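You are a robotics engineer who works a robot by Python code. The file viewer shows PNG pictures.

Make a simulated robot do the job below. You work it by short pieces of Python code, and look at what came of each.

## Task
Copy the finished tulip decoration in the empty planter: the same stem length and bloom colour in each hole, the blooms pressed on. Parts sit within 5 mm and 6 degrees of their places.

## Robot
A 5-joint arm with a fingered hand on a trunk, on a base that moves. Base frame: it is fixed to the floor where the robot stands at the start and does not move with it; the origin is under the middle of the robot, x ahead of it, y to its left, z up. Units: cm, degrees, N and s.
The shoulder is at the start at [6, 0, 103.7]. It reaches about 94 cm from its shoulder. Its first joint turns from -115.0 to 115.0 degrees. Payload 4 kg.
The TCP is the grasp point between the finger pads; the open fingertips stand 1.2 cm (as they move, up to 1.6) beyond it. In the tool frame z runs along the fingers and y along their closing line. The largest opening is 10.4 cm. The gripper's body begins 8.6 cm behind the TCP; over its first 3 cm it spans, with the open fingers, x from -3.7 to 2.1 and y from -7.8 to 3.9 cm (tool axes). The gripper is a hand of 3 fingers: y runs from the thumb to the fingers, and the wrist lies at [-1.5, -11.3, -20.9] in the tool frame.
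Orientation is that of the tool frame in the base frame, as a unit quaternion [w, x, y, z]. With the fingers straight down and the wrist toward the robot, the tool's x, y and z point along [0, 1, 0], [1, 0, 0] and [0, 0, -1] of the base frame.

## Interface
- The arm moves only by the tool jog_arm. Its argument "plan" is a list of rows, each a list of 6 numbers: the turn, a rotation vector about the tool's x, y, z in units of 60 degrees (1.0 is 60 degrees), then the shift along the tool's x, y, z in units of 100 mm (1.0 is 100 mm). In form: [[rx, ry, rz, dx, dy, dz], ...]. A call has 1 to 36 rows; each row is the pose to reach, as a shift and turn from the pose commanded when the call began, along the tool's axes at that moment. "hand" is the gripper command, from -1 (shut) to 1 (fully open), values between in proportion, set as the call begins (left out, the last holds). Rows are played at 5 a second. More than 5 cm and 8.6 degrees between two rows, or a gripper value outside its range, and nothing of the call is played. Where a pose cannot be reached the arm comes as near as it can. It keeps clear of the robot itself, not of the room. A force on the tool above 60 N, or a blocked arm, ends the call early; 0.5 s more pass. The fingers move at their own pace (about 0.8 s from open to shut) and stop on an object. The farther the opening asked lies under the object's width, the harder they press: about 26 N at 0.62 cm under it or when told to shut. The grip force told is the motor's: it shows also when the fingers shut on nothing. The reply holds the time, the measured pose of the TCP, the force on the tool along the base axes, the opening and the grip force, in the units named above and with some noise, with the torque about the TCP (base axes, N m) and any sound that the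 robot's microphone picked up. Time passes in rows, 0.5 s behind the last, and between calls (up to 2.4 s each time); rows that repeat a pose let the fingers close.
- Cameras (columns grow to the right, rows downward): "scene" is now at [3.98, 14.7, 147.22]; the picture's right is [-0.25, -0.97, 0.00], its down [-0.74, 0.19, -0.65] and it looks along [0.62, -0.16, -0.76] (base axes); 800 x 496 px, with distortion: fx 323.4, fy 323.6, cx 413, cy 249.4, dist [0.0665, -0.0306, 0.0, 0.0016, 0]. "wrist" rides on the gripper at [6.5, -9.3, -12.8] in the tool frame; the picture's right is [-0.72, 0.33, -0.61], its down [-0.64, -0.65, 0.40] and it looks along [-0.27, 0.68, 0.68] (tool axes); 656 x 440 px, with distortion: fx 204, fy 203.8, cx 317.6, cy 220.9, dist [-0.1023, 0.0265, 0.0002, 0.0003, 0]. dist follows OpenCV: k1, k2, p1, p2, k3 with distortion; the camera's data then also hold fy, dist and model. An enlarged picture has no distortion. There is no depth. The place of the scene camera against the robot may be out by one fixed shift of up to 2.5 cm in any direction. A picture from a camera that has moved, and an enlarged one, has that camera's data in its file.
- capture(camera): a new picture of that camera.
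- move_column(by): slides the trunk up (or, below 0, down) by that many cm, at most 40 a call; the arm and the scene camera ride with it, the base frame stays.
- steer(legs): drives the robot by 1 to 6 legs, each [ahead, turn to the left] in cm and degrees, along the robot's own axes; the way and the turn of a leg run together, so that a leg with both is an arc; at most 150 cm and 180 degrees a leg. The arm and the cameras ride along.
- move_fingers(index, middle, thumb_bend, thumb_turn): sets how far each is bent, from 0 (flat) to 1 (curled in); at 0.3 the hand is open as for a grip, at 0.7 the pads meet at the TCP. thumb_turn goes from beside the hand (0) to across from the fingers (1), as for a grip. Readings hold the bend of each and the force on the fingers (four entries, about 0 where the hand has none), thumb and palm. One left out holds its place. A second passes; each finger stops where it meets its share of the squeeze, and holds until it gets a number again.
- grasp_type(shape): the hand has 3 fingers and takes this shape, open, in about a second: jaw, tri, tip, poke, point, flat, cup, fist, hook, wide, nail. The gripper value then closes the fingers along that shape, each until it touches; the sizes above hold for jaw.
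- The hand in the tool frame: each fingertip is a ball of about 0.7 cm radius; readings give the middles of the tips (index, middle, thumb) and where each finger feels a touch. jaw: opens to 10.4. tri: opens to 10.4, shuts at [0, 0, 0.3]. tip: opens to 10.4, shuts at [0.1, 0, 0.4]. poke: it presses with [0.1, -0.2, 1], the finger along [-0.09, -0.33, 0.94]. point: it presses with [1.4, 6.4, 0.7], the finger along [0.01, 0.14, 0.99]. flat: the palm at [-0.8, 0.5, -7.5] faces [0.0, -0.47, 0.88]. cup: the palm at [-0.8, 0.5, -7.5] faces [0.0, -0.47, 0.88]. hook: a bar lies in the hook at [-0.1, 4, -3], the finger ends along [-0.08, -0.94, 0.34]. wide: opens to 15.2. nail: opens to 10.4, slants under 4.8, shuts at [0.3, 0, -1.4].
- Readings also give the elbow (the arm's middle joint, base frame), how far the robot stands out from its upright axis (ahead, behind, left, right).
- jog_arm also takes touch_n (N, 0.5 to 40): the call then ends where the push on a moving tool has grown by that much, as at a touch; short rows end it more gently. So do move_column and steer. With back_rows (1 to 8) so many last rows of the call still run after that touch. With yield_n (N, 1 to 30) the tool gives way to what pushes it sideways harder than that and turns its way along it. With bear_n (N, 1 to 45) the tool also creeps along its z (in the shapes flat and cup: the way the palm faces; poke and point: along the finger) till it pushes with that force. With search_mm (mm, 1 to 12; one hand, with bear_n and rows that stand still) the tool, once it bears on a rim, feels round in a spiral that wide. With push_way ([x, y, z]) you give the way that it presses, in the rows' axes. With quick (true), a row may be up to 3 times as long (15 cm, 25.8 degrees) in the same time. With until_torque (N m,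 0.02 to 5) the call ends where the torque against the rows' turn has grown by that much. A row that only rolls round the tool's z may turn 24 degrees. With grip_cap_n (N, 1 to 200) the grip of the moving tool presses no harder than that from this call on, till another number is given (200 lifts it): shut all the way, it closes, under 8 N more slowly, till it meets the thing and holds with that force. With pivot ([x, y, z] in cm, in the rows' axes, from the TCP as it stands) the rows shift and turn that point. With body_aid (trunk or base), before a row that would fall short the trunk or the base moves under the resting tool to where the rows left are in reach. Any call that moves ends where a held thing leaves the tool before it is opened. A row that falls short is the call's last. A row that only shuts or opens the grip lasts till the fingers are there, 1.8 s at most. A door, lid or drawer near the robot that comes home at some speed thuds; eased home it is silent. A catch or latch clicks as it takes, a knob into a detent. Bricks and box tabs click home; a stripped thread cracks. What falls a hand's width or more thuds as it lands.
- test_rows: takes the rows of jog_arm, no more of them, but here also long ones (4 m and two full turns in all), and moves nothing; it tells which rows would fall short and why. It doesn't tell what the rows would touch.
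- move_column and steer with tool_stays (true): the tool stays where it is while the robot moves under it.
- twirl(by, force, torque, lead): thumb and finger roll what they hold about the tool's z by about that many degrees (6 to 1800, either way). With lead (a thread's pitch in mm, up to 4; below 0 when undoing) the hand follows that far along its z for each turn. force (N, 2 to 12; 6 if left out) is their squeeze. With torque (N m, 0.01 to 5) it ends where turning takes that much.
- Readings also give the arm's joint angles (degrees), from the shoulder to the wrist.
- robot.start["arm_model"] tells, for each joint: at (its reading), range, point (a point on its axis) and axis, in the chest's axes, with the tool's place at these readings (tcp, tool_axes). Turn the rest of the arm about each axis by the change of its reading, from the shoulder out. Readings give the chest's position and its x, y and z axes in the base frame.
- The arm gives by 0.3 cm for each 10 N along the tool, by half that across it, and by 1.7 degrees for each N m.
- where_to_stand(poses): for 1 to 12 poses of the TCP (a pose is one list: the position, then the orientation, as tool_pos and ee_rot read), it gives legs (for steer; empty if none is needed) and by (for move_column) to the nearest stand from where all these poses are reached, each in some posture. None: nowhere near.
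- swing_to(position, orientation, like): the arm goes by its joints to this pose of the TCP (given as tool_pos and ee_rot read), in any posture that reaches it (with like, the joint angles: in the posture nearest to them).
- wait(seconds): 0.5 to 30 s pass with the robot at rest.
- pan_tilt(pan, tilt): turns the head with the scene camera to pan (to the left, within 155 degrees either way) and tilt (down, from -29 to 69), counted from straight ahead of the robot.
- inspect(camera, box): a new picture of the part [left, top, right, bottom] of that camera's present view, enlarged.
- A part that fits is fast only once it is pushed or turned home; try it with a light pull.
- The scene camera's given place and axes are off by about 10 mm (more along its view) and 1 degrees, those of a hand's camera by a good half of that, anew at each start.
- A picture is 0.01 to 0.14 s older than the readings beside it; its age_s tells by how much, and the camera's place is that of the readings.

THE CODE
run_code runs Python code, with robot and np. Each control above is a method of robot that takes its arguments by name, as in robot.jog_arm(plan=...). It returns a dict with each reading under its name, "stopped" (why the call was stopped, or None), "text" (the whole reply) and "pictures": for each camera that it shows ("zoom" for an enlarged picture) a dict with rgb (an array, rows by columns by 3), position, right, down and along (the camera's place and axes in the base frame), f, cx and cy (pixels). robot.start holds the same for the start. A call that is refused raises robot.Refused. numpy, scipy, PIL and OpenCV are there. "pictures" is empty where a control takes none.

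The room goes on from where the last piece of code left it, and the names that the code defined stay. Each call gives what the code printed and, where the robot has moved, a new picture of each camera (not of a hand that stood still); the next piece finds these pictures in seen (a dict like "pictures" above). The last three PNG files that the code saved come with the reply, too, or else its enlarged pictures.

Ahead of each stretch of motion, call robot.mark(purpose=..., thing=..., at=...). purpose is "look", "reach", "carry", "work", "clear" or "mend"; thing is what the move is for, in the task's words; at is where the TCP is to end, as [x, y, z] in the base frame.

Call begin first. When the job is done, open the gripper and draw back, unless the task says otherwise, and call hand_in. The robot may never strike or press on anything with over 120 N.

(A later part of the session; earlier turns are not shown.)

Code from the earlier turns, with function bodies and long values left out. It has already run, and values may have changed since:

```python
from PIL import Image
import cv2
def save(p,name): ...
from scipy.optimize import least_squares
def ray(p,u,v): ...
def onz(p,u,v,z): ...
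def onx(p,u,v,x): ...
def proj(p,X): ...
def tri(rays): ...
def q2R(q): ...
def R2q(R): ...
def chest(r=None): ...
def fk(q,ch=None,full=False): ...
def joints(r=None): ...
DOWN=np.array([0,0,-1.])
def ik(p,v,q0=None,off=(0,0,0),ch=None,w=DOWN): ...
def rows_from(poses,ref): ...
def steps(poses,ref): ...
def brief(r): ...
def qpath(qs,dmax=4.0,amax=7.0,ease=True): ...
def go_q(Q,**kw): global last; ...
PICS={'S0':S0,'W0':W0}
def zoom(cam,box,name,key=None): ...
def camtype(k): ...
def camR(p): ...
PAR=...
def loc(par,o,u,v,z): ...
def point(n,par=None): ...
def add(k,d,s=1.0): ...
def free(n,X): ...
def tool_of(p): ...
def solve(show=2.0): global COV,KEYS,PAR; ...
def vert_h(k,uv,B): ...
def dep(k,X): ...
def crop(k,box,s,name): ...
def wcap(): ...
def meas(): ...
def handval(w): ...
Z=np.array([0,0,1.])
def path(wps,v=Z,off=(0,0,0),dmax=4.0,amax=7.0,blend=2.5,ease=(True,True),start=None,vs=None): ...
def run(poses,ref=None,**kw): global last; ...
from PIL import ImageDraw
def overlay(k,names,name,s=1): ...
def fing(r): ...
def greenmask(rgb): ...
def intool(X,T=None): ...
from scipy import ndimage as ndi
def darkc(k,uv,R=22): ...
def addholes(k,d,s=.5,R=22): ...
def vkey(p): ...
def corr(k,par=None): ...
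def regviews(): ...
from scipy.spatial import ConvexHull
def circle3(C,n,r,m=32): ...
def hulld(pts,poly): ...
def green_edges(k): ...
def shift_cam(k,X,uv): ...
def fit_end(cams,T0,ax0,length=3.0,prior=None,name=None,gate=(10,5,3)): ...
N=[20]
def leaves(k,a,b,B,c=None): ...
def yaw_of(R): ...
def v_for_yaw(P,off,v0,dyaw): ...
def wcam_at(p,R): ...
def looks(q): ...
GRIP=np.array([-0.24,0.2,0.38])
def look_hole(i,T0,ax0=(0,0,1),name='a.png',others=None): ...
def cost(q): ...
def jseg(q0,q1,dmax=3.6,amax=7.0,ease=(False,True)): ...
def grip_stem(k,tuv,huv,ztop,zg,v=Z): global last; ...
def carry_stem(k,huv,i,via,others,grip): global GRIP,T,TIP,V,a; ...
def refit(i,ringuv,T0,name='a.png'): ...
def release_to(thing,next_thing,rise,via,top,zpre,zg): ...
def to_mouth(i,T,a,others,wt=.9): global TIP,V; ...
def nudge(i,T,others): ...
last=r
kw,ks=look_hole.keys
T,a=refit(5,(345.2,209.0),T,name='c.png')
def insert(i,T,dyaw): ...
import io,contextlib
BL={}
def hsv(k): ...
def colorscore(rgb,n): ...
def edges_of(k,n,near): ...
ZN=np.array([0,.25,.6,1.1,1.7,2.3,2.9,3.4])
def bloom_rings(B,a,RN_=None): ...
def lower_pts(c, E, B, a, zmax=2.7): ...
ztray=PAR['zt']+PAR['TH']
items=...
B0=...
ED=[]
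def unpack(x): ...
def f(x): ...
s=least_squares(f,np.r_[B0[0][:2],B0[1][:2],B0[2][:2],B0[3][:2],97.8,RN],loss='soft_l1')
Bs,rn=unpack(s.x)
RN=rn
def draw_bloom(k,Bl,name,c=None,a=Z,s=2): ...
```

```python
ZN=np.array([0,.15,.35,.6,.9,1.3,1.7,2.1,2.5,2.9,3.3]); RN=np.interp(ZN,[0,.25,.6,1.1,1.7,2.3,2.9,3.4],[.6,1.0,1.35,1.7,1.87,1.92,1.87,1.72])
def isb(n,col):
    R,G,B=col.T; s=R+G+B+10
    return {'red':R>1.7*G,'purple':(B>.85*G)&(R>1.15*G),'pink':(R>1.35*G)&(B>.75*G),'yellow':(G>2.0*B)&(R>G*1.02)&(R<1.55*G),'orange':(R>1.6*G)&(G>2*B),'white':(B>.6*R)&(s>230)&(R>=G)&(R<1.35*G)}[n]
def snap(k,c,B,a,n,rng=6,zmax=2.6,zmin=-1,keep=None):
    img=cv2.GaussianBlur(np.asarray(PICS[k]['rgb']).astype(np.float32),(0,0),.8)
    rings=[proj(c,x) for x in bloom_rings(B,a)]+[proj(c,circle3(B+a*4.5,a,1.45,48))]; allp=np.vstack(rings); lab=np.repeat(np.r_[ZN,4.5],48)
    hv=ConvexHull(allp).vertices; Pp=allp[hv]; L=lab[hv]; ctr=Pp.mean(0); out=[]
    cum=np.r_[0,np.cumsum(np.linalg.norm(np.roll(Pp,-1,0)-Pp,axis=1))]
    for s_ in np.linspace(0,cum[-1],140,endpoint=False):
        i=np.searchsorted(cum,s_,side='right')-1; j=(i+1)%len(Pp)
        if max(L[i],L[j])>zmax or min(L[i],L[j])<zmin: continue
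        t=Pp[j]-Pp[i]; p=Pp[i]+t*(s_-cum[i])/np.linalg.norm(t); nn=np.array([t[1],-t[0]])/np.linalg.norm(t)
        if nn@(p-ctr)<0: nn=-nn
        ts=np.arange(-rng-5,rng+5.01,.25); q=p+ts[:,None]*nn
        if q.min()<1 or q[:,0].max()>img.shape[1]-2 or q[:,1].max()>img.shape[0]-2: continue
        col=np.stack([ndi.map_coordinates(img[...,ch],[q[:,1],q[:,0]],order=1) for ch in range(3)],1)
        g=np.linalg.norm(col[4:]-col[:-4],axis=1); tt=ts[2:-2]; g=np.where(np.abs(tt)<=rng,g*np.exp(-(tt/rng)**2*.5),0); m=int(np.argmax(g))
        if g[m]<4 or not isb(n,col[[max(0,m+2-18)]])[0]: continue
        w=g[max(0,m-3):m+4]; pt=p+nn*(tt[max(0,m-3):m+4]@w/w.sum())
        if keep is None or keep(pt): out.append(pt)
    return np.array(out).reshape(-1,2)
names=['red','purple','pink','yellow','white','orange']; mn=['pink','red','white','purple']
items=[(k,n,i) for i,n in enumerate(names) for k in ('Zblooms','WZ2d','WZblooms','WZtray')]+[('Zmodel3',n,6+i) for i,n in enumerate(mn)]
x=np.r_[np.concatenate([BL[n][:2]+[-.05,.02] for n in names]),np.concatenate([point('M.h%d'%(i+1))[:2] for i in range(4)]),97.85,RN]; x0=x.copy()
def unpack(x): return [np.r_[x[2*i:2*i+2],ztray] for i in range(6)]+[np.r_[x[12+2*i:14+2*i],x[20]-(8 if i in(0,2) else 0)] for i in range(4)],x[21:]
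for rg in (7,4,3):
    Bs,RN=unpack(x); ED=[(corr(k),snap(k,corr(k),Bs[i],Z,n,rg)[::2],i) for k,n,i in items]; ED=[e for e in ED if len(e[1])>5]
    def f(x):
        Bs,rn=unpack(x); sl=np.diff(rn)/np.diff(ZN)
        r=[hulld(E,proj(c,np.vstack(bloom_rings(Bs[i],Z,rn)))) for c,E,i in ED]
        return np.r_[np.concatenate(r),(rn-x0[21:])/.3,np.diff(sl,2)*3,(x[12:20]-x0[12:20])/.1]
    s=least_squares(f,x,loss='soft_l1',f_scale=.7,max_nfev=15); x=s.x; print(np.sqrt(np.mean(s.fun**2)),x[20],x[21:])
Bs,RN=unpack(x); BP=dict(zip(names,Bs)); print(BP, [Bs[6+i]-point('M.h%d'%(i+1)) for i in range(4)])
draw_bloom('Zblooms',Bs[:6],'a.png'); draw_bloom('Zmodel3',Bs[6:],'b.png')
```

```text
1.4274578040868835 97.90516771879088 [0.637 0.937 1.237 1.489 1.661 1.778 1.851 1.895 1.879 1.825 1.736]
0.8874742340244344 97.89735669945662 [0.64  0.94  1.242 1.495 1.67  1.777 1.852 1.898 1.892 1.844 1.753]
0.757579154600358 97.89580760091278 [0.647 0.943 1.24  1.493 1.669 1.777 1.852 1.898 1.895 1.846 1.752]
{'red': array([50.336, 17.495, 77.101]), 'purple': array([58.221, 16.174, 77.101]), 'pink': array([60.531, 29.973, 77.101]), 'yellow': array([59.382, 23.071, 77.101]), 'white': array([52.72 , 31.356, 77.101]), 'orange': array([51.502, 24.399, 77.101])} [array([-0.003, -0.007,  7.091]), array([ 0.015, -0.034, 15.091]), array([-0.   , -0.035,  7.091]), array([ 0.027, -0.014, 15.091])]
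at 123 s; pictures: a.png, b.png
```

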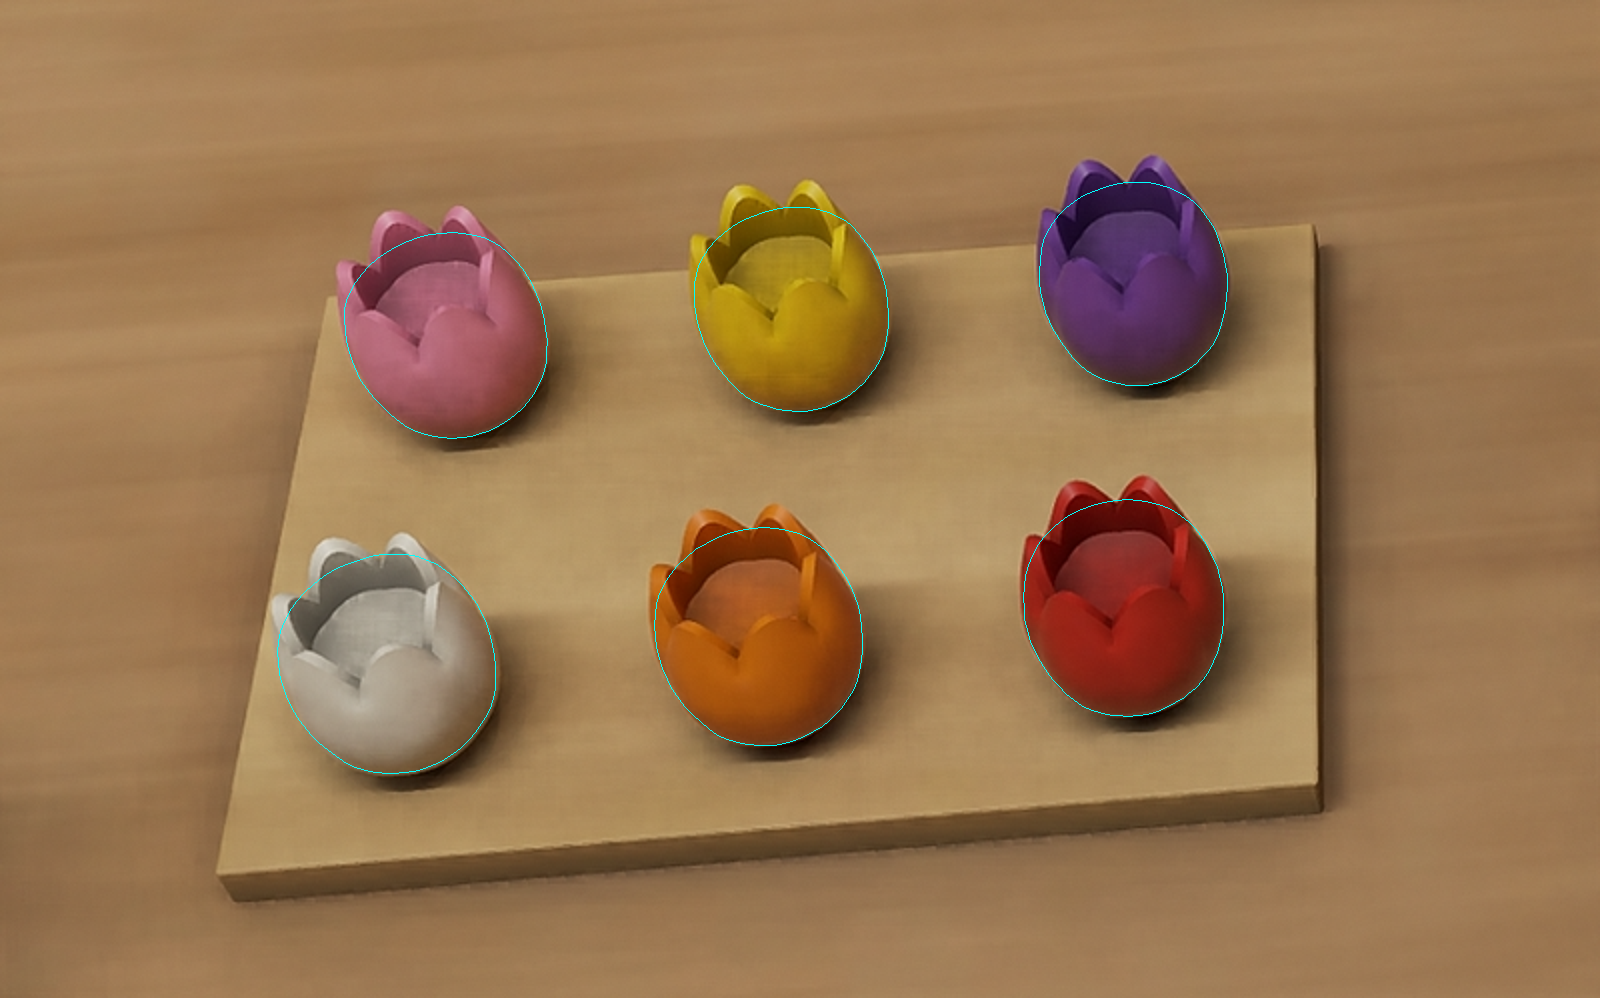

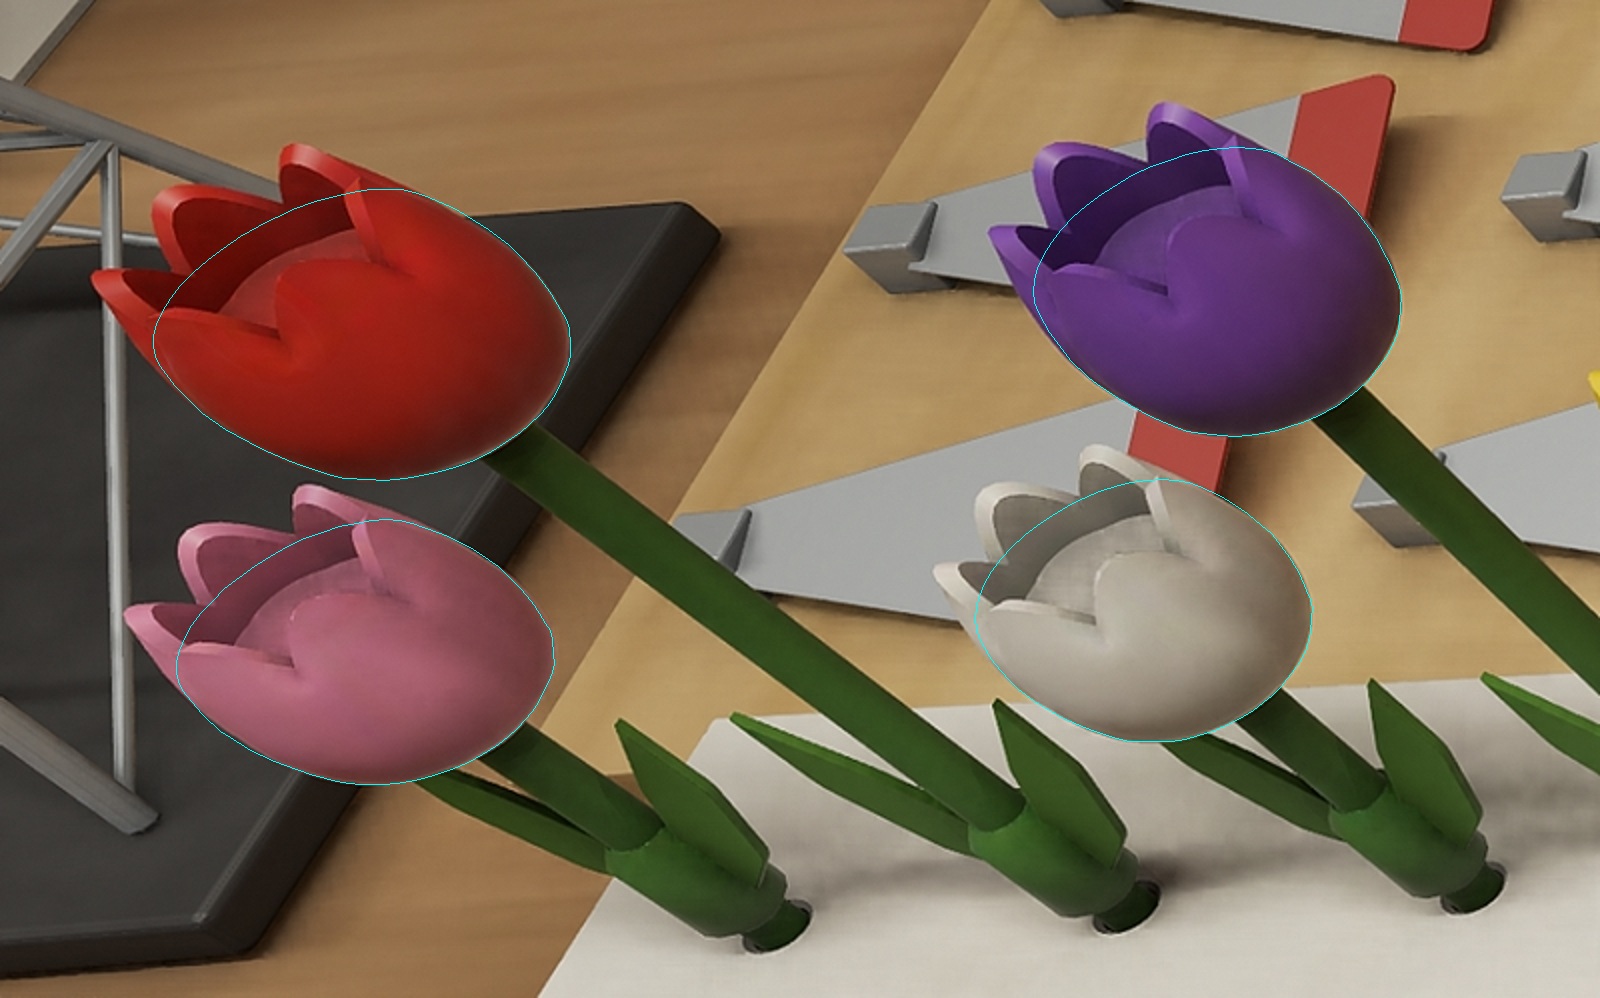

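```python
OFFB=np.array([-0.15,0.0,0]); ZG=ztray+2.25+.35
tp,tR=meas(); Vn=tR.T@DOWN; G=tp+tR@OFFB
robot.mark(purpose='clear',thing='short stem',at=[float(x) for x in tp+[0,0,3.6]])
ps=path([G+[0,0,3.6]],v=Vn,off=OFFB,dmax=2.0,ease=(True,False))
r=run([(tp,tR)]*2+ps,hand=handval(5.8))
b=BP['pink']
robot.mark(purpose='reach',thing='pink bloom',at=[float(b[0]),float(b[1]),float(ZG)])
ps=path([[67,3.5,94.5],[b[0],b[1],87.5],[b[0],b[1],ZG+1.2]],off=OFFB,dmax=3.8,blend=[3,3.5],ease=(False,True))
for (p,R),q in zip(ps,path.Q): print(p,q)
r=run(ps,grip_cap_n=12); fing(r)
zoom('wrist',[235,195,385,325],'a.png','WZ130f'); zoom('scene',[280,135,423,230],'b.png','Z130'); zoom('scene',[250,230,383,315],'c.png','Z130b')
```

```text
t 125.5 stopped None | pos [75.95, 1.64, 93.93] F [-0.2, -1.1, 0.4] M [-0.01, 0.0, -0.02] w 5.72 gf 0.1 q [-0.2 41.1 74.3 27.9 -3.6] ff [0.1, 0.1, 0.1, 0.1, 0.1, 0.0]
  meas [75.952  1.411 93.994] miss [-0.051 -0.085  0.045] rot miss [-0.088 -0.09  -0.152]
[72.542  2.263 94.187] [-0.827 35.348 83.94  23.886 -2.345]
[69.149  3.171 94.361] [-1.614 29.89  92.78  20.404 -0.927]
[66.646  5.489 94.   ] [-3.808 26.652 98.716 17.638 -0.067]
[65.729  8.775 93.145] [ -6.973  26.617 100.366  16.02   -0.02 ]
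[64.912 12.084 92.269] [-10.195  27.061 101.301  14.64   -0.02 ]
[64.094 15.393 91.394] [-13.436  27.81  101.757  13.438  -0.019]
[63.277 18.702 90.518] [-16.675  28.85  101.732  12.422  -0.019]
[62.46  22.011 89.643] [-19.892  30.171 101.227  11.607  -0.019]
[61.643 25.32  88.767] [-23.067  31.76  100.239  11.007  -0.018]
[60.852 28.523 87.593] [-26.083  33.868  98.894  10.245  -0.018]
[60.47  30.071 84.595] [-27.515  37.515  98.41    7.081  -0.018]
[60.461 30.106 82.133] [-27.547  40.261  98.45    4.296  -0.018]
[60.461 30.106 80.901] [-27.546  41.683  98.374   2.949  -0.018]
t 128.6 stopped None | pos [60.18, 30.29, 80.91] F [-0.2, 0.0, 0.0] M [0.03, 0.02, -0.01] w 5.72 gf 0.0 q [-27.9  41.3  98.9   3.   -0.1] ff [0.0, 0.1, 0.0, 0.0, 0.0, 0.1]
  meas [60.239 30.375 81.017] miss [-0.222  0.269  0.116] rot miss [-0.162  0.088  0.25 ]
t 128.6 w 5.72 gf 0.0 ff [0.0, 0.1, 0.0, 0.0, 0.0, 0.1] [0.48, 0.48, 0.48, 1.0] [[0.62, 3.62, 0.45], [-1.16, 3.66, 0.46], [0.03, -3.75, 0.26]] None
a.png WZ130f (444, 656, 3) 670.1 354.8 86.5
b.png Z130 (499, 800, 3) 1713.2 722.7 600.8
c.png Z130b (499, 800, 3) 1905.7 962.4 114.1
at 129 s; pictures: scene, wrist, a.png, b.png, c.png
```

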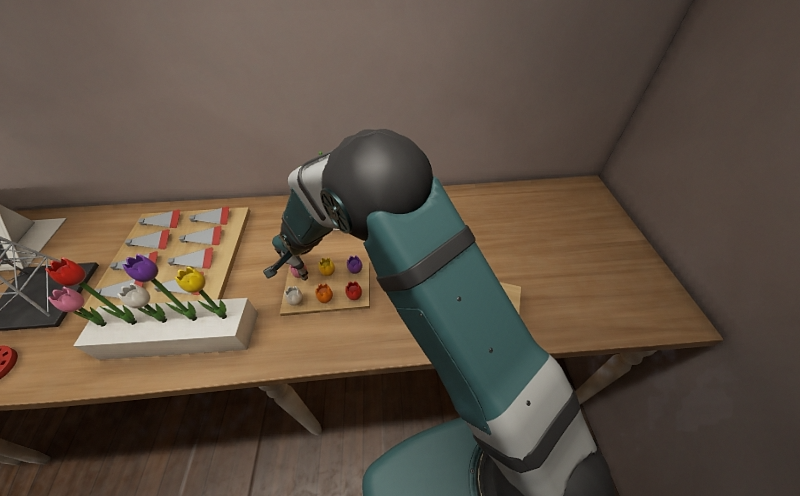

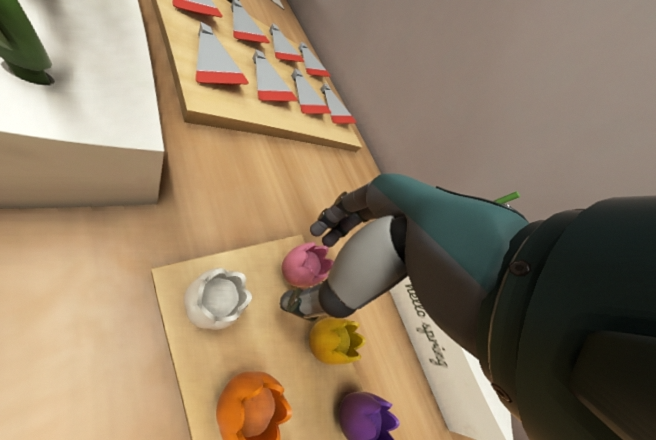

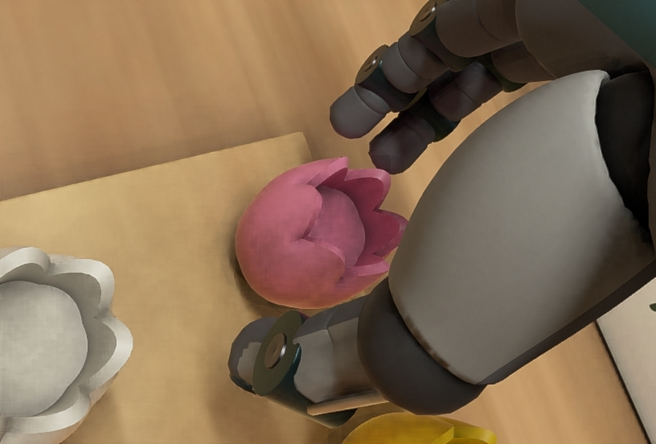

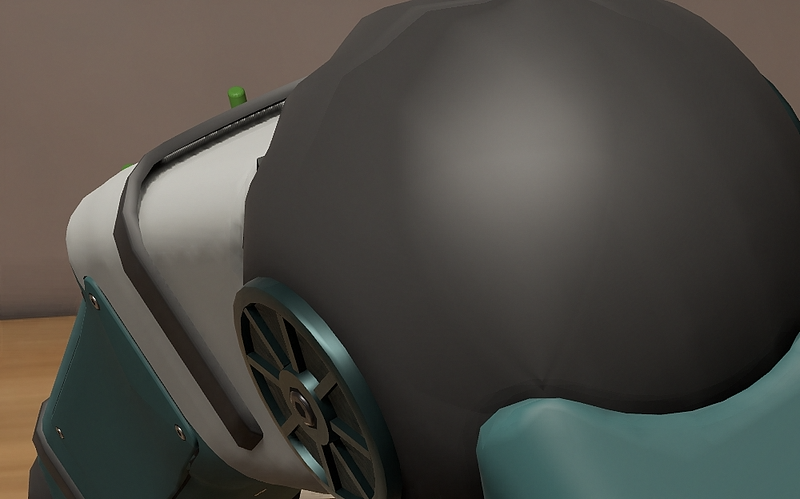

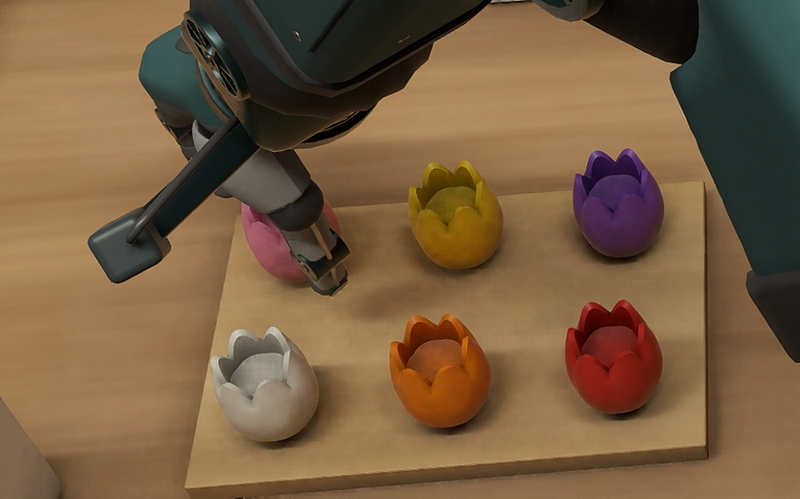

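```python
def fit_bloom(cams,B0,n,a0=Z,sig=(1,1,1e-3),siga=1e-4,rngs=(16,8,4,3),name=None,keep=None,prior=None,zmax=2.6):
    a0=np.array(a0,float)/np.linalg.norm(a0); x=np.r_[B0,a0[:2]/a0[2]]; x0=x.copy()
    def geo(x): a=np.r_[x[3:5],1.]; return x[:3],a/np.linalg.norm(a)
    for rg in rngs:
        B,a=geo(x); ED={k:snap(k,c,B,a,n,rg,zmax=zmax,keep=(keep or {}).get(k)) for k,c in cams.items()}
        def f(x):
            B,a=geo(x); pts=np.vstack(bloom_rings(B,a))
            return np.r_[np.concatenate([hulld(E,proj(cams[k],pts))*np.sqrt(30/len(E)) for k,E in ED.items() if len(E)>3]),(x[:3]-x0[:3])/np.array(sig),(x[3:]-x0[3:])/siga,prior(B,a) if prior else []]
        s=least_squares(f,x,loss='cauchy',f_scale=max(.6,rg/8),x_scale=[1,1,min(1,sig[2]*10),min(.1,siga*10),min(.1,siga*10)]); x=s.x
    B,a=geo(x); print('fit n',[len(E) for E in ED.values()],'med',np.median(np.abs(s.fun)).round(2))
    if name:
        ims=[]
        for k,c in cams.items():
            pl=proj(c,np.vstack(bloom_rings(B,a))); u=pl.mean(0); Rr=int(np.ptp(pl,axis=0).max()*.85); b=np.array([int(u[0]-Rr),int(u[1]-Rr)]); sc=640/(2*Rr)
            im=Image.fromarray(np.asarray(PICS[k]['rgb']).astype(np.uint8)).crop((b[0],b[1],b[0]+2*Rr,b[1]+2*Rr)).resize((640,640),Image.BICUBIC); d=ImageDraw.Draw(im)
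            pl=pl[ConvexHull(pl).vertices]; d.line([tuple((p-b+.5)*sc) for p in np.vstack([pl,pl[:1]])],fill=(0,255,255),width=1)
            for p in ED[k]: q=(p-b+.5)*sc; d.ellipse([q[0]-1.5,q[1]-1.5,q[0]+1.5,q[1]+1.5],fill=(0,0,255))
            ims.append(np.array(im))
        Image.fromarray(np.hstack(ims)).save(name)
    return B,a
B,a=fit_bloom({'WZ130f':corr('WZ130f')},BP['pink'],'pink',name='a.png'); print(B-BP['pink'],intool(B))
```

```text
fit n [37] med 0.36
[0.208 0.173 0.   ] [-0.428  0.346  3.915]
at 129 s; pictures: a.png
```

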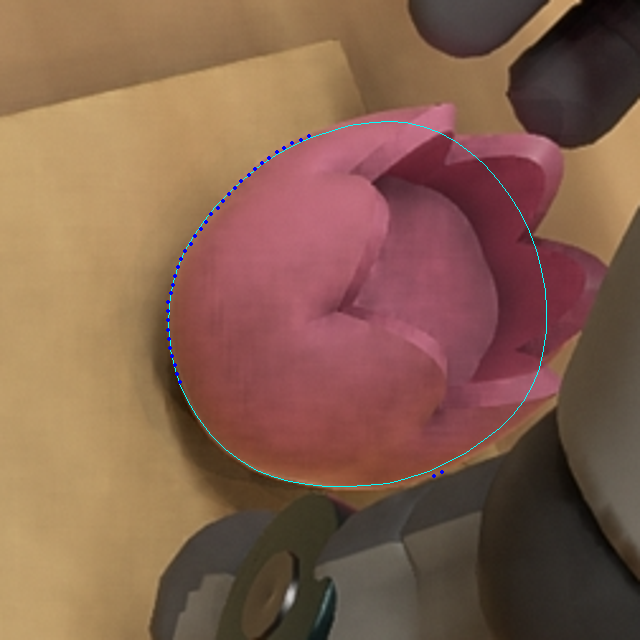

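```python
def grip_bloom(B,n,cap=12):
    global last
    ps=path([[B[0],B[1],ZG]],off=OFFB,dmax=.9)
    r=run(ps,hand=handval(4.7))
    r=robot.jog_arm(plan=[[0,0,0,0,0,0]]*6,hand=-1,grip_cap_n=cap); last=r; brief(r); fing(r)
    N[0]=max(N[0],140)+1; k='WZ%df'%N[0]; zoom('wrist',[245,205,375,315],'b.png',k); return k
k=grip_bloom(B,'pink')
B2,a2=fit_bloom({k:corr(k)},B,'pink',name='a.png'); print(B2-B,intool(B2))
```

```text
t 130.0 stopped None | pos [60.6, 30.21, 79.5] F [-0.2, 0.1, 0.0] M [0.03, -0.01, -0.01] w 4.62 gf 0.1 q [-27.6  43.2  98.3   1.4  -0.1] ff [0.0, 0.0, 0.0, 0.1, 0.0, 0.0]
  meas [60.727 30.147 79.656] miss [ 0.057 -0.132 -0.046] rot miss [-0.001 -0.282  0.031]
t 132.1 stopped None | pos [60.6, 30.22, 79.48] F [0.2, -0.7, -0.4] M [0.03, -0.02, 0.01] w 2.96 gf 10.8 q [-27.6  43.2  98.2   1.3  -0.1] ff [6.5, 2.7, 0.1, 0.0, 9.4, 0.0]
t 132.1 w 2.96 gf 10.8 ff [6.5, 2.7, 0.1, 0.0, 9.4, 0.0] [0.58, 0.59, 0.58, 1.0] [[0.55, 2.24, 0.38], [-1.16, 2.1, 0.45], [-0.09, -2.39, 0.28]] [[0.59, 1.75, 0.38], [-0.89, 1.57, 0.36], [0.03, -1.87, 0.31]]
b.png WZ141f (444, 656, 3) 796.8 359.5 63.1
fit n [31] med 0.39
[ 0.104 -0.043  0.   ] [-0.101  0.072  2.547]
at 132 s; pictures: scene, wrist, b.png, a.png
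```

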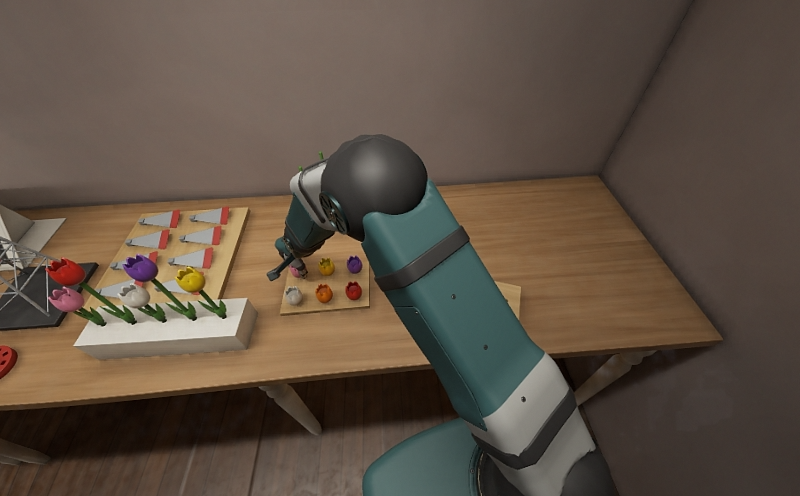

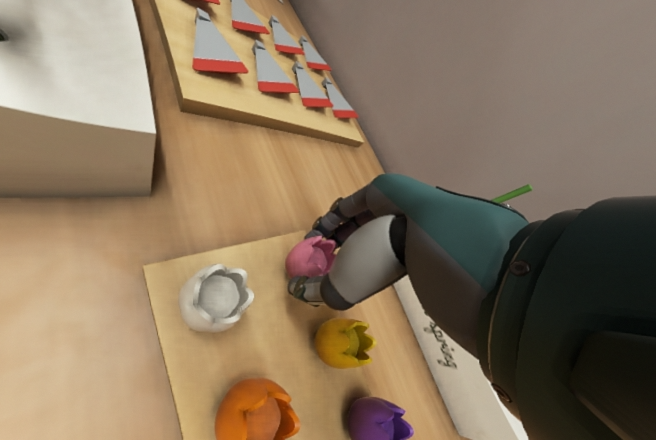

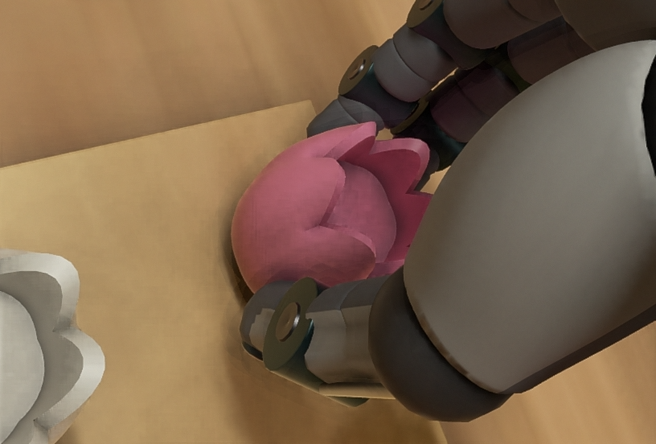

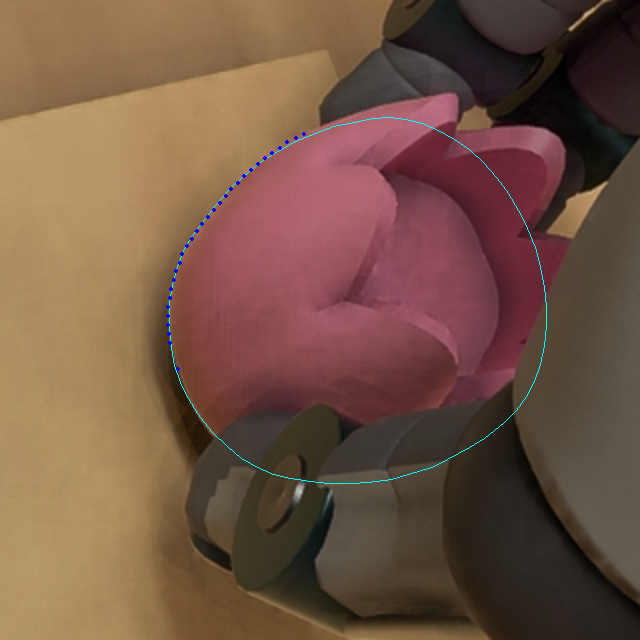

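```python
BOT=intool(B2); VB=meas()[1].T@a2; VB=-VB; print(BOT,VB)
def carry_bloom(n,i,ztop,via,above=1.3):
    h=point('E.h%d'%i); tp,tR=meas(); b0=tp+tR@BOT
    robot.mark(purpose='carry',thing=n+' bloom',at=[float(h[0]),float(h[1]),float(ztop-1.3+BOT[2])])
    ps=path([b0+[0,0,7.0]]+via+[[h[0],h[1],ztop+above+1.8],[h[0],h[1],ztop+above]],v=VB,off=BOT,dmax=3.6,blend=[2.5]+[4]*len(via)+[1.5])
    print(path.Q.min(0),path.Q.max(0))
    r=run(ps); fing(r)
    N[0]+=1; kw,ks='WZ%df'%N[0],'Z%d'%N[0]; zoom('wrist',[225,205,365,325],'a.png',kw)
    u=proj(corr(('s',robot.capture(camera='scene')['pictures']['scene'])),np.r_[h[:2],(h[2]+ztop+6)/2])[0]; zoom('scene',[int(u[0]-66),int(u[1]-43),int(u[0]+67),int(u[1]+43)],'b.png',ks)
    return kw,ks
kw,ks=carry_bloom('pink',5,91.2,[[68,2.5,94]]); print(kw,ks)
```

```text
[-0.101  0.072  2.547] [ 0.002 -0.005  1.   ]
[-27.49   26.164  72.133   2.939  -0.211] [  0.242  41.759 100.922  30.299  -0.206]
t 135.6 stopped None | pos [76.62, 0.97, 94.88] F [0.2, 0.3, -0.3] M [0.01, 0.0, 0.01] w 3.04 gf 12.0 q [ 0.4 41.4 72.4 29.3 -0.3] ff [7.9, 3.7, 0.0, 0.1, 11.0, 0.0]
  meas [76.466  0.969 94.85 ] miss [ 0.049 -0.175 -0.196] rot miss [-0.139  0.392 -0.068]
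t 135.6 w 3.04 gf 12.0 ff [7.9, 3.7, 0.0, 0.1, 11.0, 0.0] [0.59, 0.6, 0.57, 1.0] [[0.55, 2.24, 0.38], [-1.13, 2.05, 0.35], [-0.09, -2.39, 0.28]] [[0.58, 1.69, 0.31], [-0.91, 1.63, 0.29], [0.04, -1.9, 0.32]]
a.png WZ142f (444, 656, 3) 721.8 413.0 57.5
b.png Z142 (499, 800, 3) 1894.4 507.9 658.9
WZ142f Z142
at 136 s; pictures: scene, wrist, a.png, b.png
```

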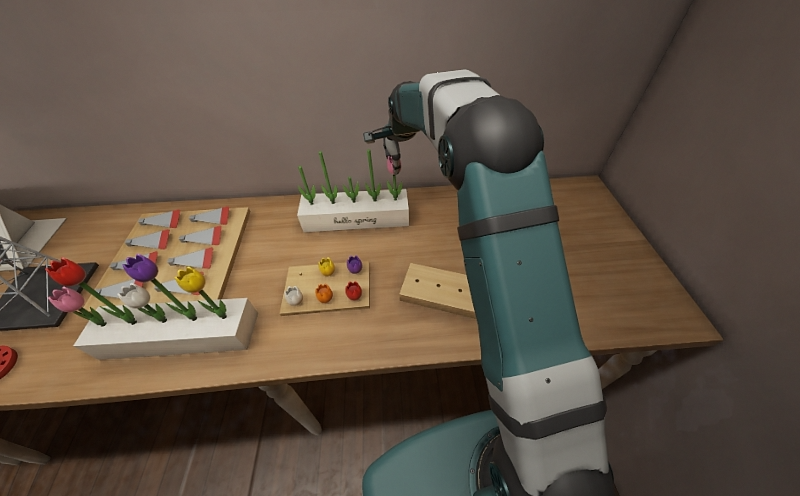

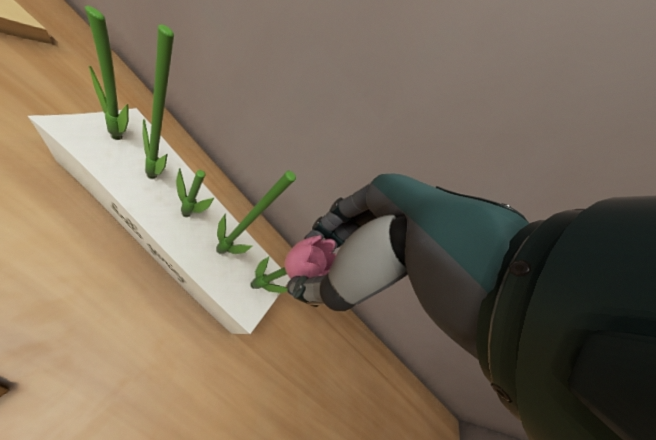

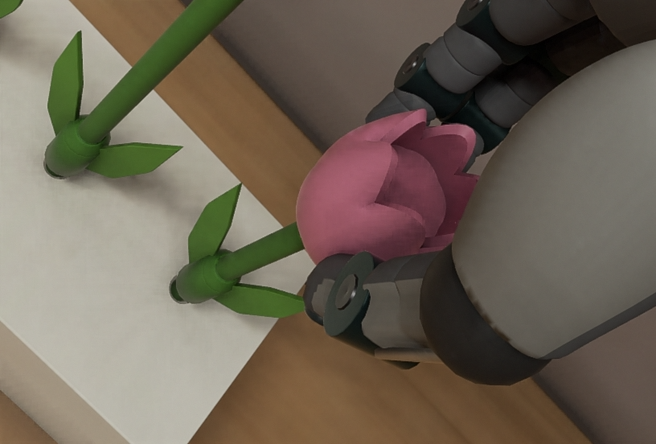

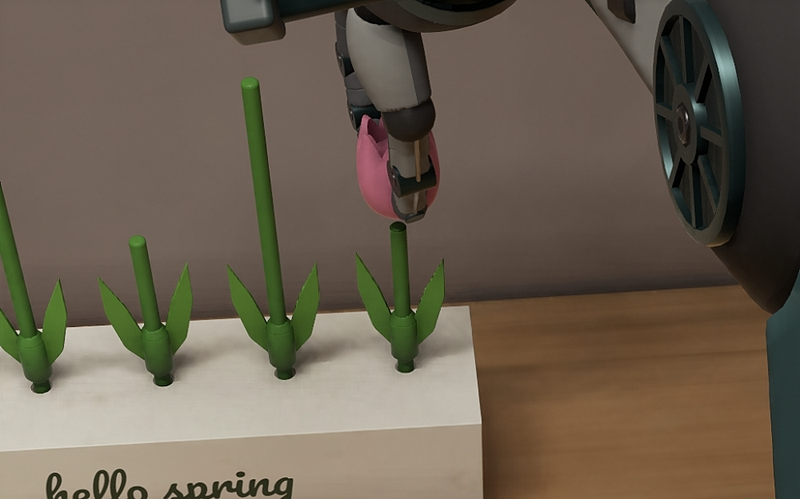

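```python
leaves(ks,(227,263),(317,261),point('E.h4')); leaves(ks,(356,253),(444,257),point('E.h5'))
leaves('Zmodel2',(106,130),(234,123),point('M.h4'))
ZLEAF=89.66
def tie(kw,ks,pairs):
    cs=corr(ks); X=np.array([onz(cs,*s_,ZLEAF) for w_,s_ in pairs]); U=np.array([w_ for w_,s_ in pairs],float); cw=corr(kw)
    def f(d):
        c=dict(cw); c['position']=cw['position']+d; return np.r_[((proj(c,X)-U)/1.3).ravel(),d/[.2,.2,.12]]
    s=least_squares(f,np.zeros(3)); cw['position']=cw['position']+s.x; print('wrist shift',s.x,'res',(s.fun[:-3]*1.3).round(1)); return cw,cs,s.x
def fit_stem(cams,i,ztop,name=None,zlow=None):
    """stem in hole i: top centre from the shaft's and top's outline"""
    h=point('E.h%d'%i); E={k:green_edges(k) for k in cams}; x=np.r_[h[:2],ztop,h[:2],np.zeros(len(cams))]; x0=x.copy(); zlow=zlow or h[2]+3.9
    def geo(x): S=x[:3]; a=S-np.r_[x[3:5],h[2]]; return S,a/np.linalg.norm(a)
    def poly(c,x): S,a=geo(x); return proj(c,np.vstack([circle3(S,a,.34),circle3(S-.06*a,a,.4),circle3(S-(S[2]-h[2])*a,a,.4)]))
    for g in (10,6,4,3):
        sel={}
        for k,c in cams.items():
            S,a=geo(x); u0,u1=proj(c,[S,S-a*(S[2]-zlow)]); d=u1-u0; t=(E[k]-u0)@d/(d@d); lo=fit_stem.lo.get(k,.12)
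            sel[k]=E[k][(np.abs(hulld(E[k],poly(c,x))-x[5+list(cams).index(k)])<g)&(t<1)&(t>lo)][::2]
        def f(x):
            return np.r_[np.concatenate([(hulld(sel[k],poly(c,x))-x[5+j])*np.sqrt(30/max(30,len(sel[k])))/.4 for j,(k,c) in enumerate(cams.items())]),(x[5:]+1.2)/.7,(x[:2]-h[:2])/(.03*(ztop-h[2])),(x[2]-ztop)/.05,(x[3:5]-h[:2])/.04]
        s=least_squares(f,x,loss='cauchy',f_scale=1.5); x=s.x
    S,a=geo(x); print('stem n',[len(v) for v in sel.values()],'top-h',S-h,'base',x[3:5]-h[:2],'bias',x[5:]); return S,a
fit_stem.lo={}
c=corr(ks)
for j,uv in [(3,(137.5,241)),(4,(250,82)),(5,(398.5,228))]: print(j,vert_h(ks,uv,point('E.h%d'%j)))
cw,cs,dl=tie(kw,ks,[((80,30),(227,263)),((183,146),(317,261)),((242,183),(356,253))])
fit_stem.lo={kw:.35,ks:.1}
S,sa=fit_stem({kw:cw,ks:cs},5,91.3)
tp,tR=meas(); Bp=tp+dl+tR@BOT; print('predicted bloom - stem top',Bp-S)
B,a=fit_bloom({kw:cw,ks:cs},Bp,'pink',a0=-tR@VB,sig=(.15,.15,.15),siga=.03,rngs=(8,5,3),name='a.png'); print('bloom - stem top',B-S,'axis',a,'in tool',tR.T@(B-tp-dl))
print('scene top px',proj(cs,S))
zoom('scene',[280,255,330,290],'b.png')
```

```text
leaves z 89.70 off 0.04 span 4.23 yaw -13.0
leaves z 89.72 off 0.06 span 4.18 yaw -19.2
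leaves z 89.64 off 0.04 span 4.20 yaw -11.2
3 (np.float64(91.30068161203448), 0.010216179051605802)
4 (np.float64(99.32915482869271), 0.015795520802554357)
5 (np.float64(91.27174930852397), 0.06483413619638874)
wrist shift [-0.019 -0.082 -0.043] res [ 1.4 -1.4  1.1  0.7 -2.6  0.9]
stem n [194, 281] top-h [-0.043  0.003  8.495] base [-0.037 -0.021] bias [-1.562 -1.122]
predicted bloom - stem top [ 0.056 -0.267  0.96 ]
fit n [40, 51] med 0.36
bloom - stem top [ 0.    -0.265  1.048] axis [0.005 0.038 0.999] in tool [-0.1    0.015  2.459]
scene top px [[397.221 228.126]]
b.png None (499, 800, 3) 4630.6 1936.1 -79.7
at 136 s; pictures: a.png, b.png
```

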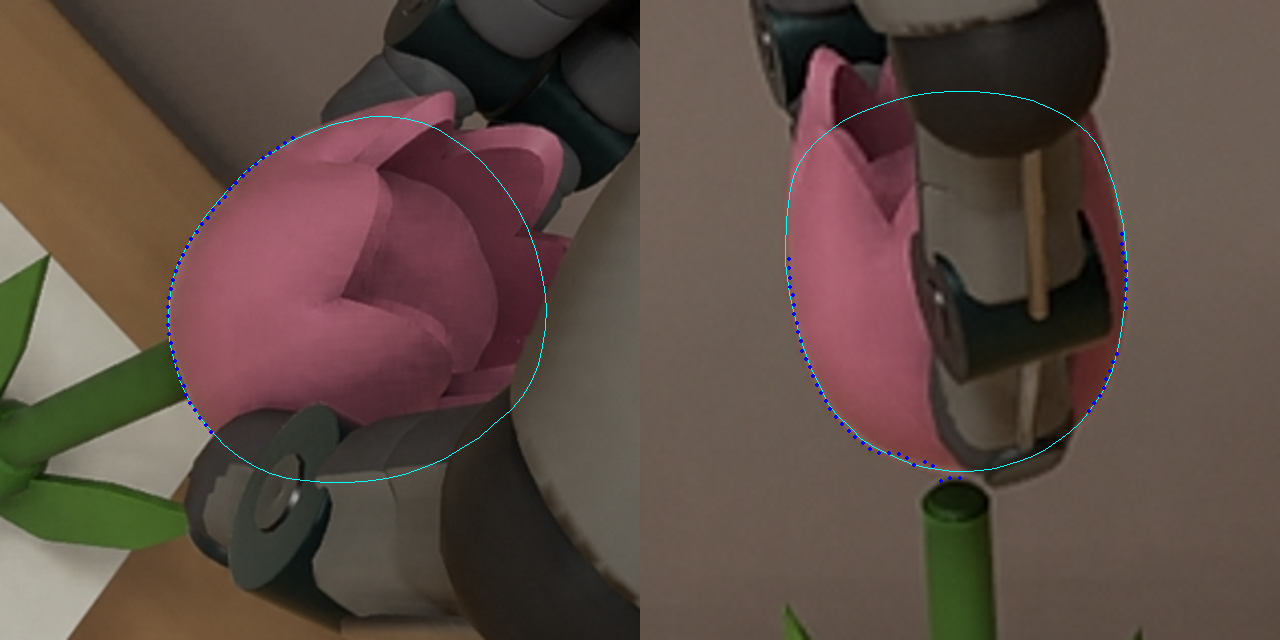

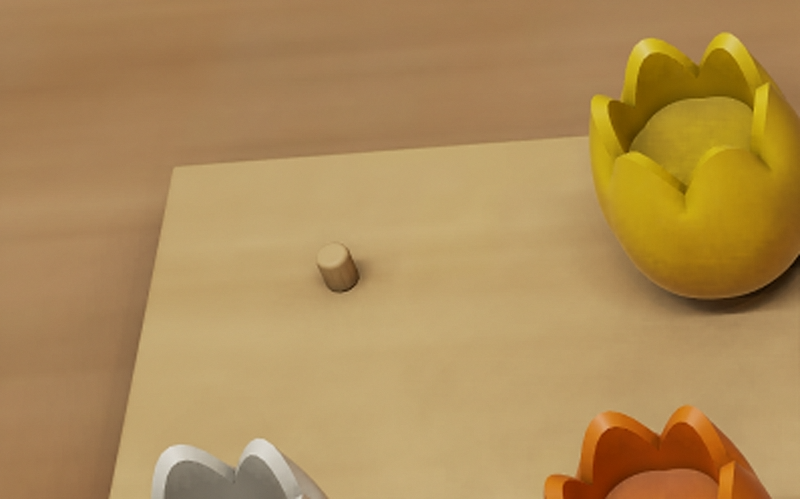

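```python
def set_bloom(B,S,a=None,touch=5,depth=1.6,wt=.4):
    tp,tR=meas(); bot=tR.T@(B-tp-dl); Vn=tR.T@DOWN
    if a is not None: Vn=(1-wt)*Vn+wt*(-tR.T@a)
    S_=S-dl; b0=tp+tR@bot; gap=b0[2]-S_[2]
    ps=path([S_+[0,0,min(.6,gap*.6)],S_+[0,0,-depth]],v=Vn,off=bot,dmax=.33,blend=.1)
    r=run(ps,touch_n=touch); fing(r); tp2,tR2=meas(); print('bottom - stem top',tp2+tR2@bot-S_, [l for l in r['text'].split('\n') if 'sound' in l or 'click' in l or 'heard' in l])
    return r
def look_bloom(i,ztop):
    h=point('E.h%d'%i); N[0]+=1; kw,ks='WZ%df'%N[0],'Z%d'%N[0]; zoom('wrist',[225,205,365,325],'b.png',kw)
    u=proj(corr(('s',robot.capture(camera='scene')['pictures']['scene'])),np.r_[h[:2],(h[2]+ztop+6)/2])[0]; zoom('scene',[int(u[0]-66),int(u[1]-43),int(u[0]+67),int(u[1]+43)],'c.png',ks); return kw,ks
r=set_bloom(B,S,a); kw,ks=look_bloom(5,91.3)
tp,tR=meas()
B,a=fit_bloom({kw:corr(kw),ks:corr(ks)},tp+tR@BOT,'pink',a0=-tR@VB,sig=(.15,.15,.15),siga=.03,rngs=(8,5,3),name='a.png'); print('bloom - stem top',B-S,'axis',a,'in tool',intool(B))
```

```text
t 138.1 stopped None | pos [76.56, 1.27, 92.31] F [0.6, -0.4, 3.4] M [-0.01, -0.01, 0.0] w 3.11 gf 11.5 q [ 0.2 42.9 74.1 25.7  1. ] ff [8.1, 3.9, 0.0, 0.1, 11.3, 0.0]
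  meas [76.597  1.302 92.259] miss [0.135 0.105 0.056] rot miss [-0.071 -0.197  0.108]
t 138.1 w 3.11 gf 11.5 ff [8.1, 3.9, 0.0, 0.1, 11.3, 0.0] [0.59, 0.6, 0.57, 1.0] [[0.61, 2.1, 0.47], [-1.04, 1.94, 0.32], [-0.09, -2.39, 0.28]] [[0.58, 1.68, 0.45], [-0.94, 1.6, 0.38], [0.09, -1.87, 0.2]]
bottom - stem top [ 0.143  0.102 -1.544] ['heard: snap']
b.png WZ143f (444, 656, 3) 721.8 413.0 57.5
c.png Z143 (499, 800, 3) 1894.4 507.9 658.9
fit n [39, 48] med 0.48
bloom - stem top [-0.092  0.153 -1.634] axis [ 0.208 -0.009  0.978] in tool [-0.137 -0.239  2.591]
at 138 s; pictures: scene, wrist, b.png, c.png, a.png
```

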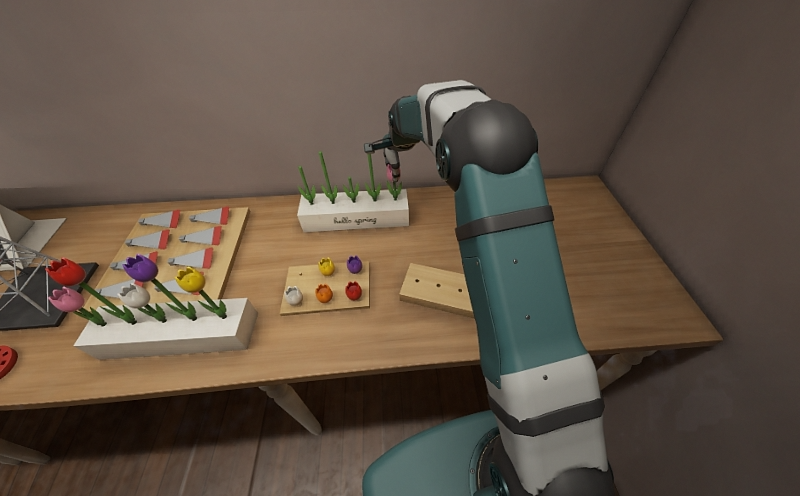

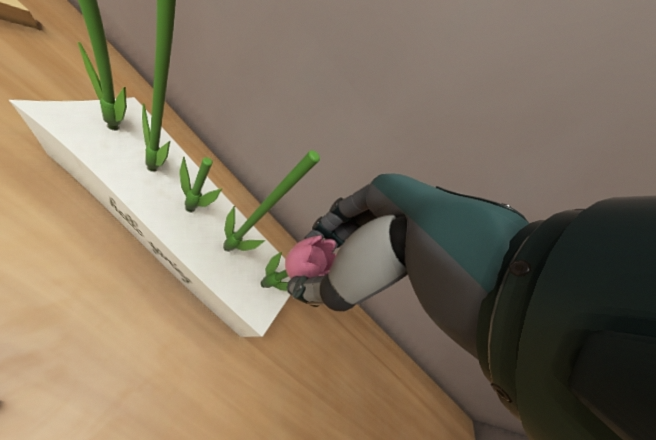

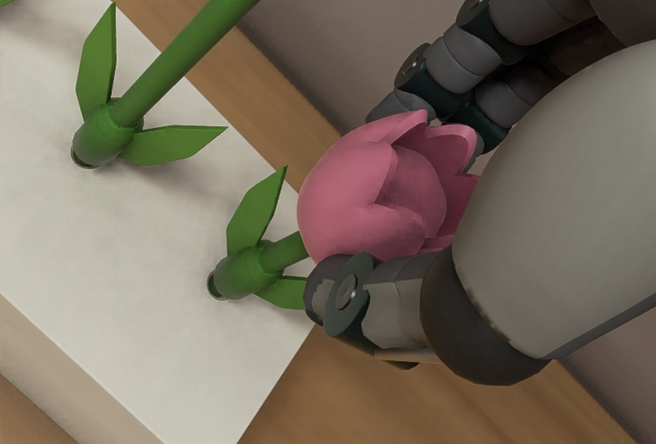

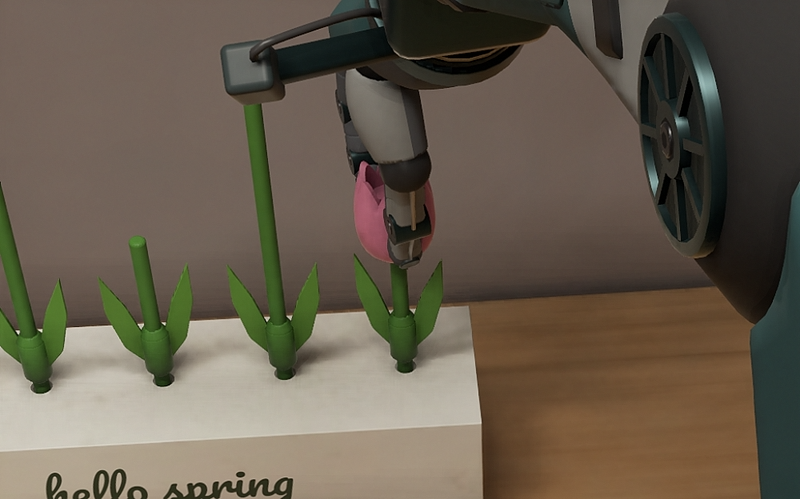

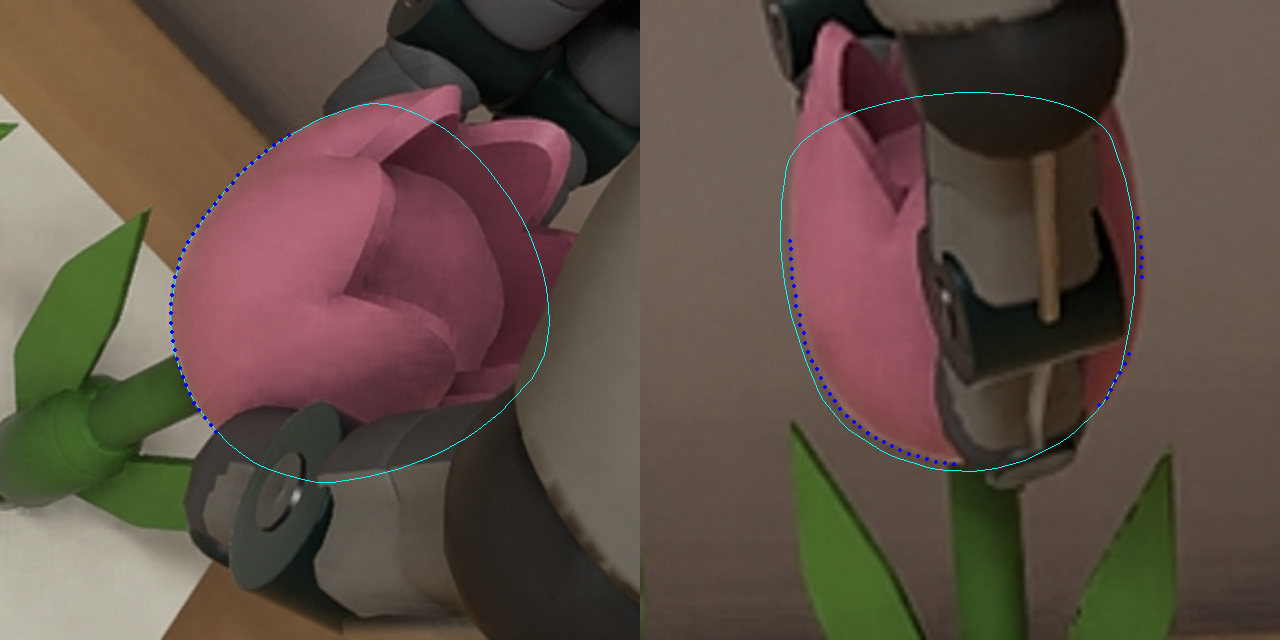

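```python
def press(dyaw,cap=6,touch=8,d=.6):
    tp,tR=meas(); off=np.array([BOT[0],BOT[1],.35]); G=tp+tR@off; Vn=tR.T@DOWN
    if abs(dyaw)>1:
        V2=v_for_yaw(G,off,Vn,dyaw); ps=path([G+[0,0,.05],G+[0,0,-d]],vs=[V2,V2],off=off,dmax=.2,amax=3.5,blend=.03,ease=(False,False))
    else: ps=path([G+[0,0,-d]],v=Vn,off=off,dmax=.2,ease=(False,False))
    r=run(ps,touch_n=touch,grip_cap_n=cap); fing(r); print([l for l in r['text'].split('\n') if 'heard' in l], 'sank',(meas()[0]-tp)[2]); return r
robot.mark(purpose='work',thing='pink bloom (press on)',at=[76.6,1.3,92.1])
r=press(9); kw,ks=look_bloom(5,91.3)
```

```text
t 139.8 stopped None | pos [76.55, 1.44, 91.51] F [-0.3, 0.3, 0.0] M [0.0, -0.01, 0.01] w 2.84 gf 5.9 q [-0.4 43.3 74.7 24.3 -9.5] ff [3.3, 0.5, 0.0, 0.0, 3.7, 0.0]
  meas [76.496  1.39  91.467] miss [-0.081  0.063 -0.179] rot miss [ 0.012 -0.024 -0.131]
t 139.8 w 2.84 gf 5.9 ff [3.3, 0.5, 0.0, 0.0, 3.7, 0.0] [0.6, 0.61, 0.58, 1.0] [[0.63, 1.96, 0.42], [-1.19, 1.89, 0.29], [0.04, -2.16, 0.29]] [[0.51, 1.48, 0.17], [-0.85, 1.53, 0.05], [0.05, -1.72, 0.04]]
[] sank -0.7919240501144316
b.png WZ144f (444, 656, 3) 721.8 413.0 57.5
c.png Z144 (499, 800, 3) 1894.4 507.9 658.9
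at 140 s; pictures: scene, wrist, b.png, c.png
```

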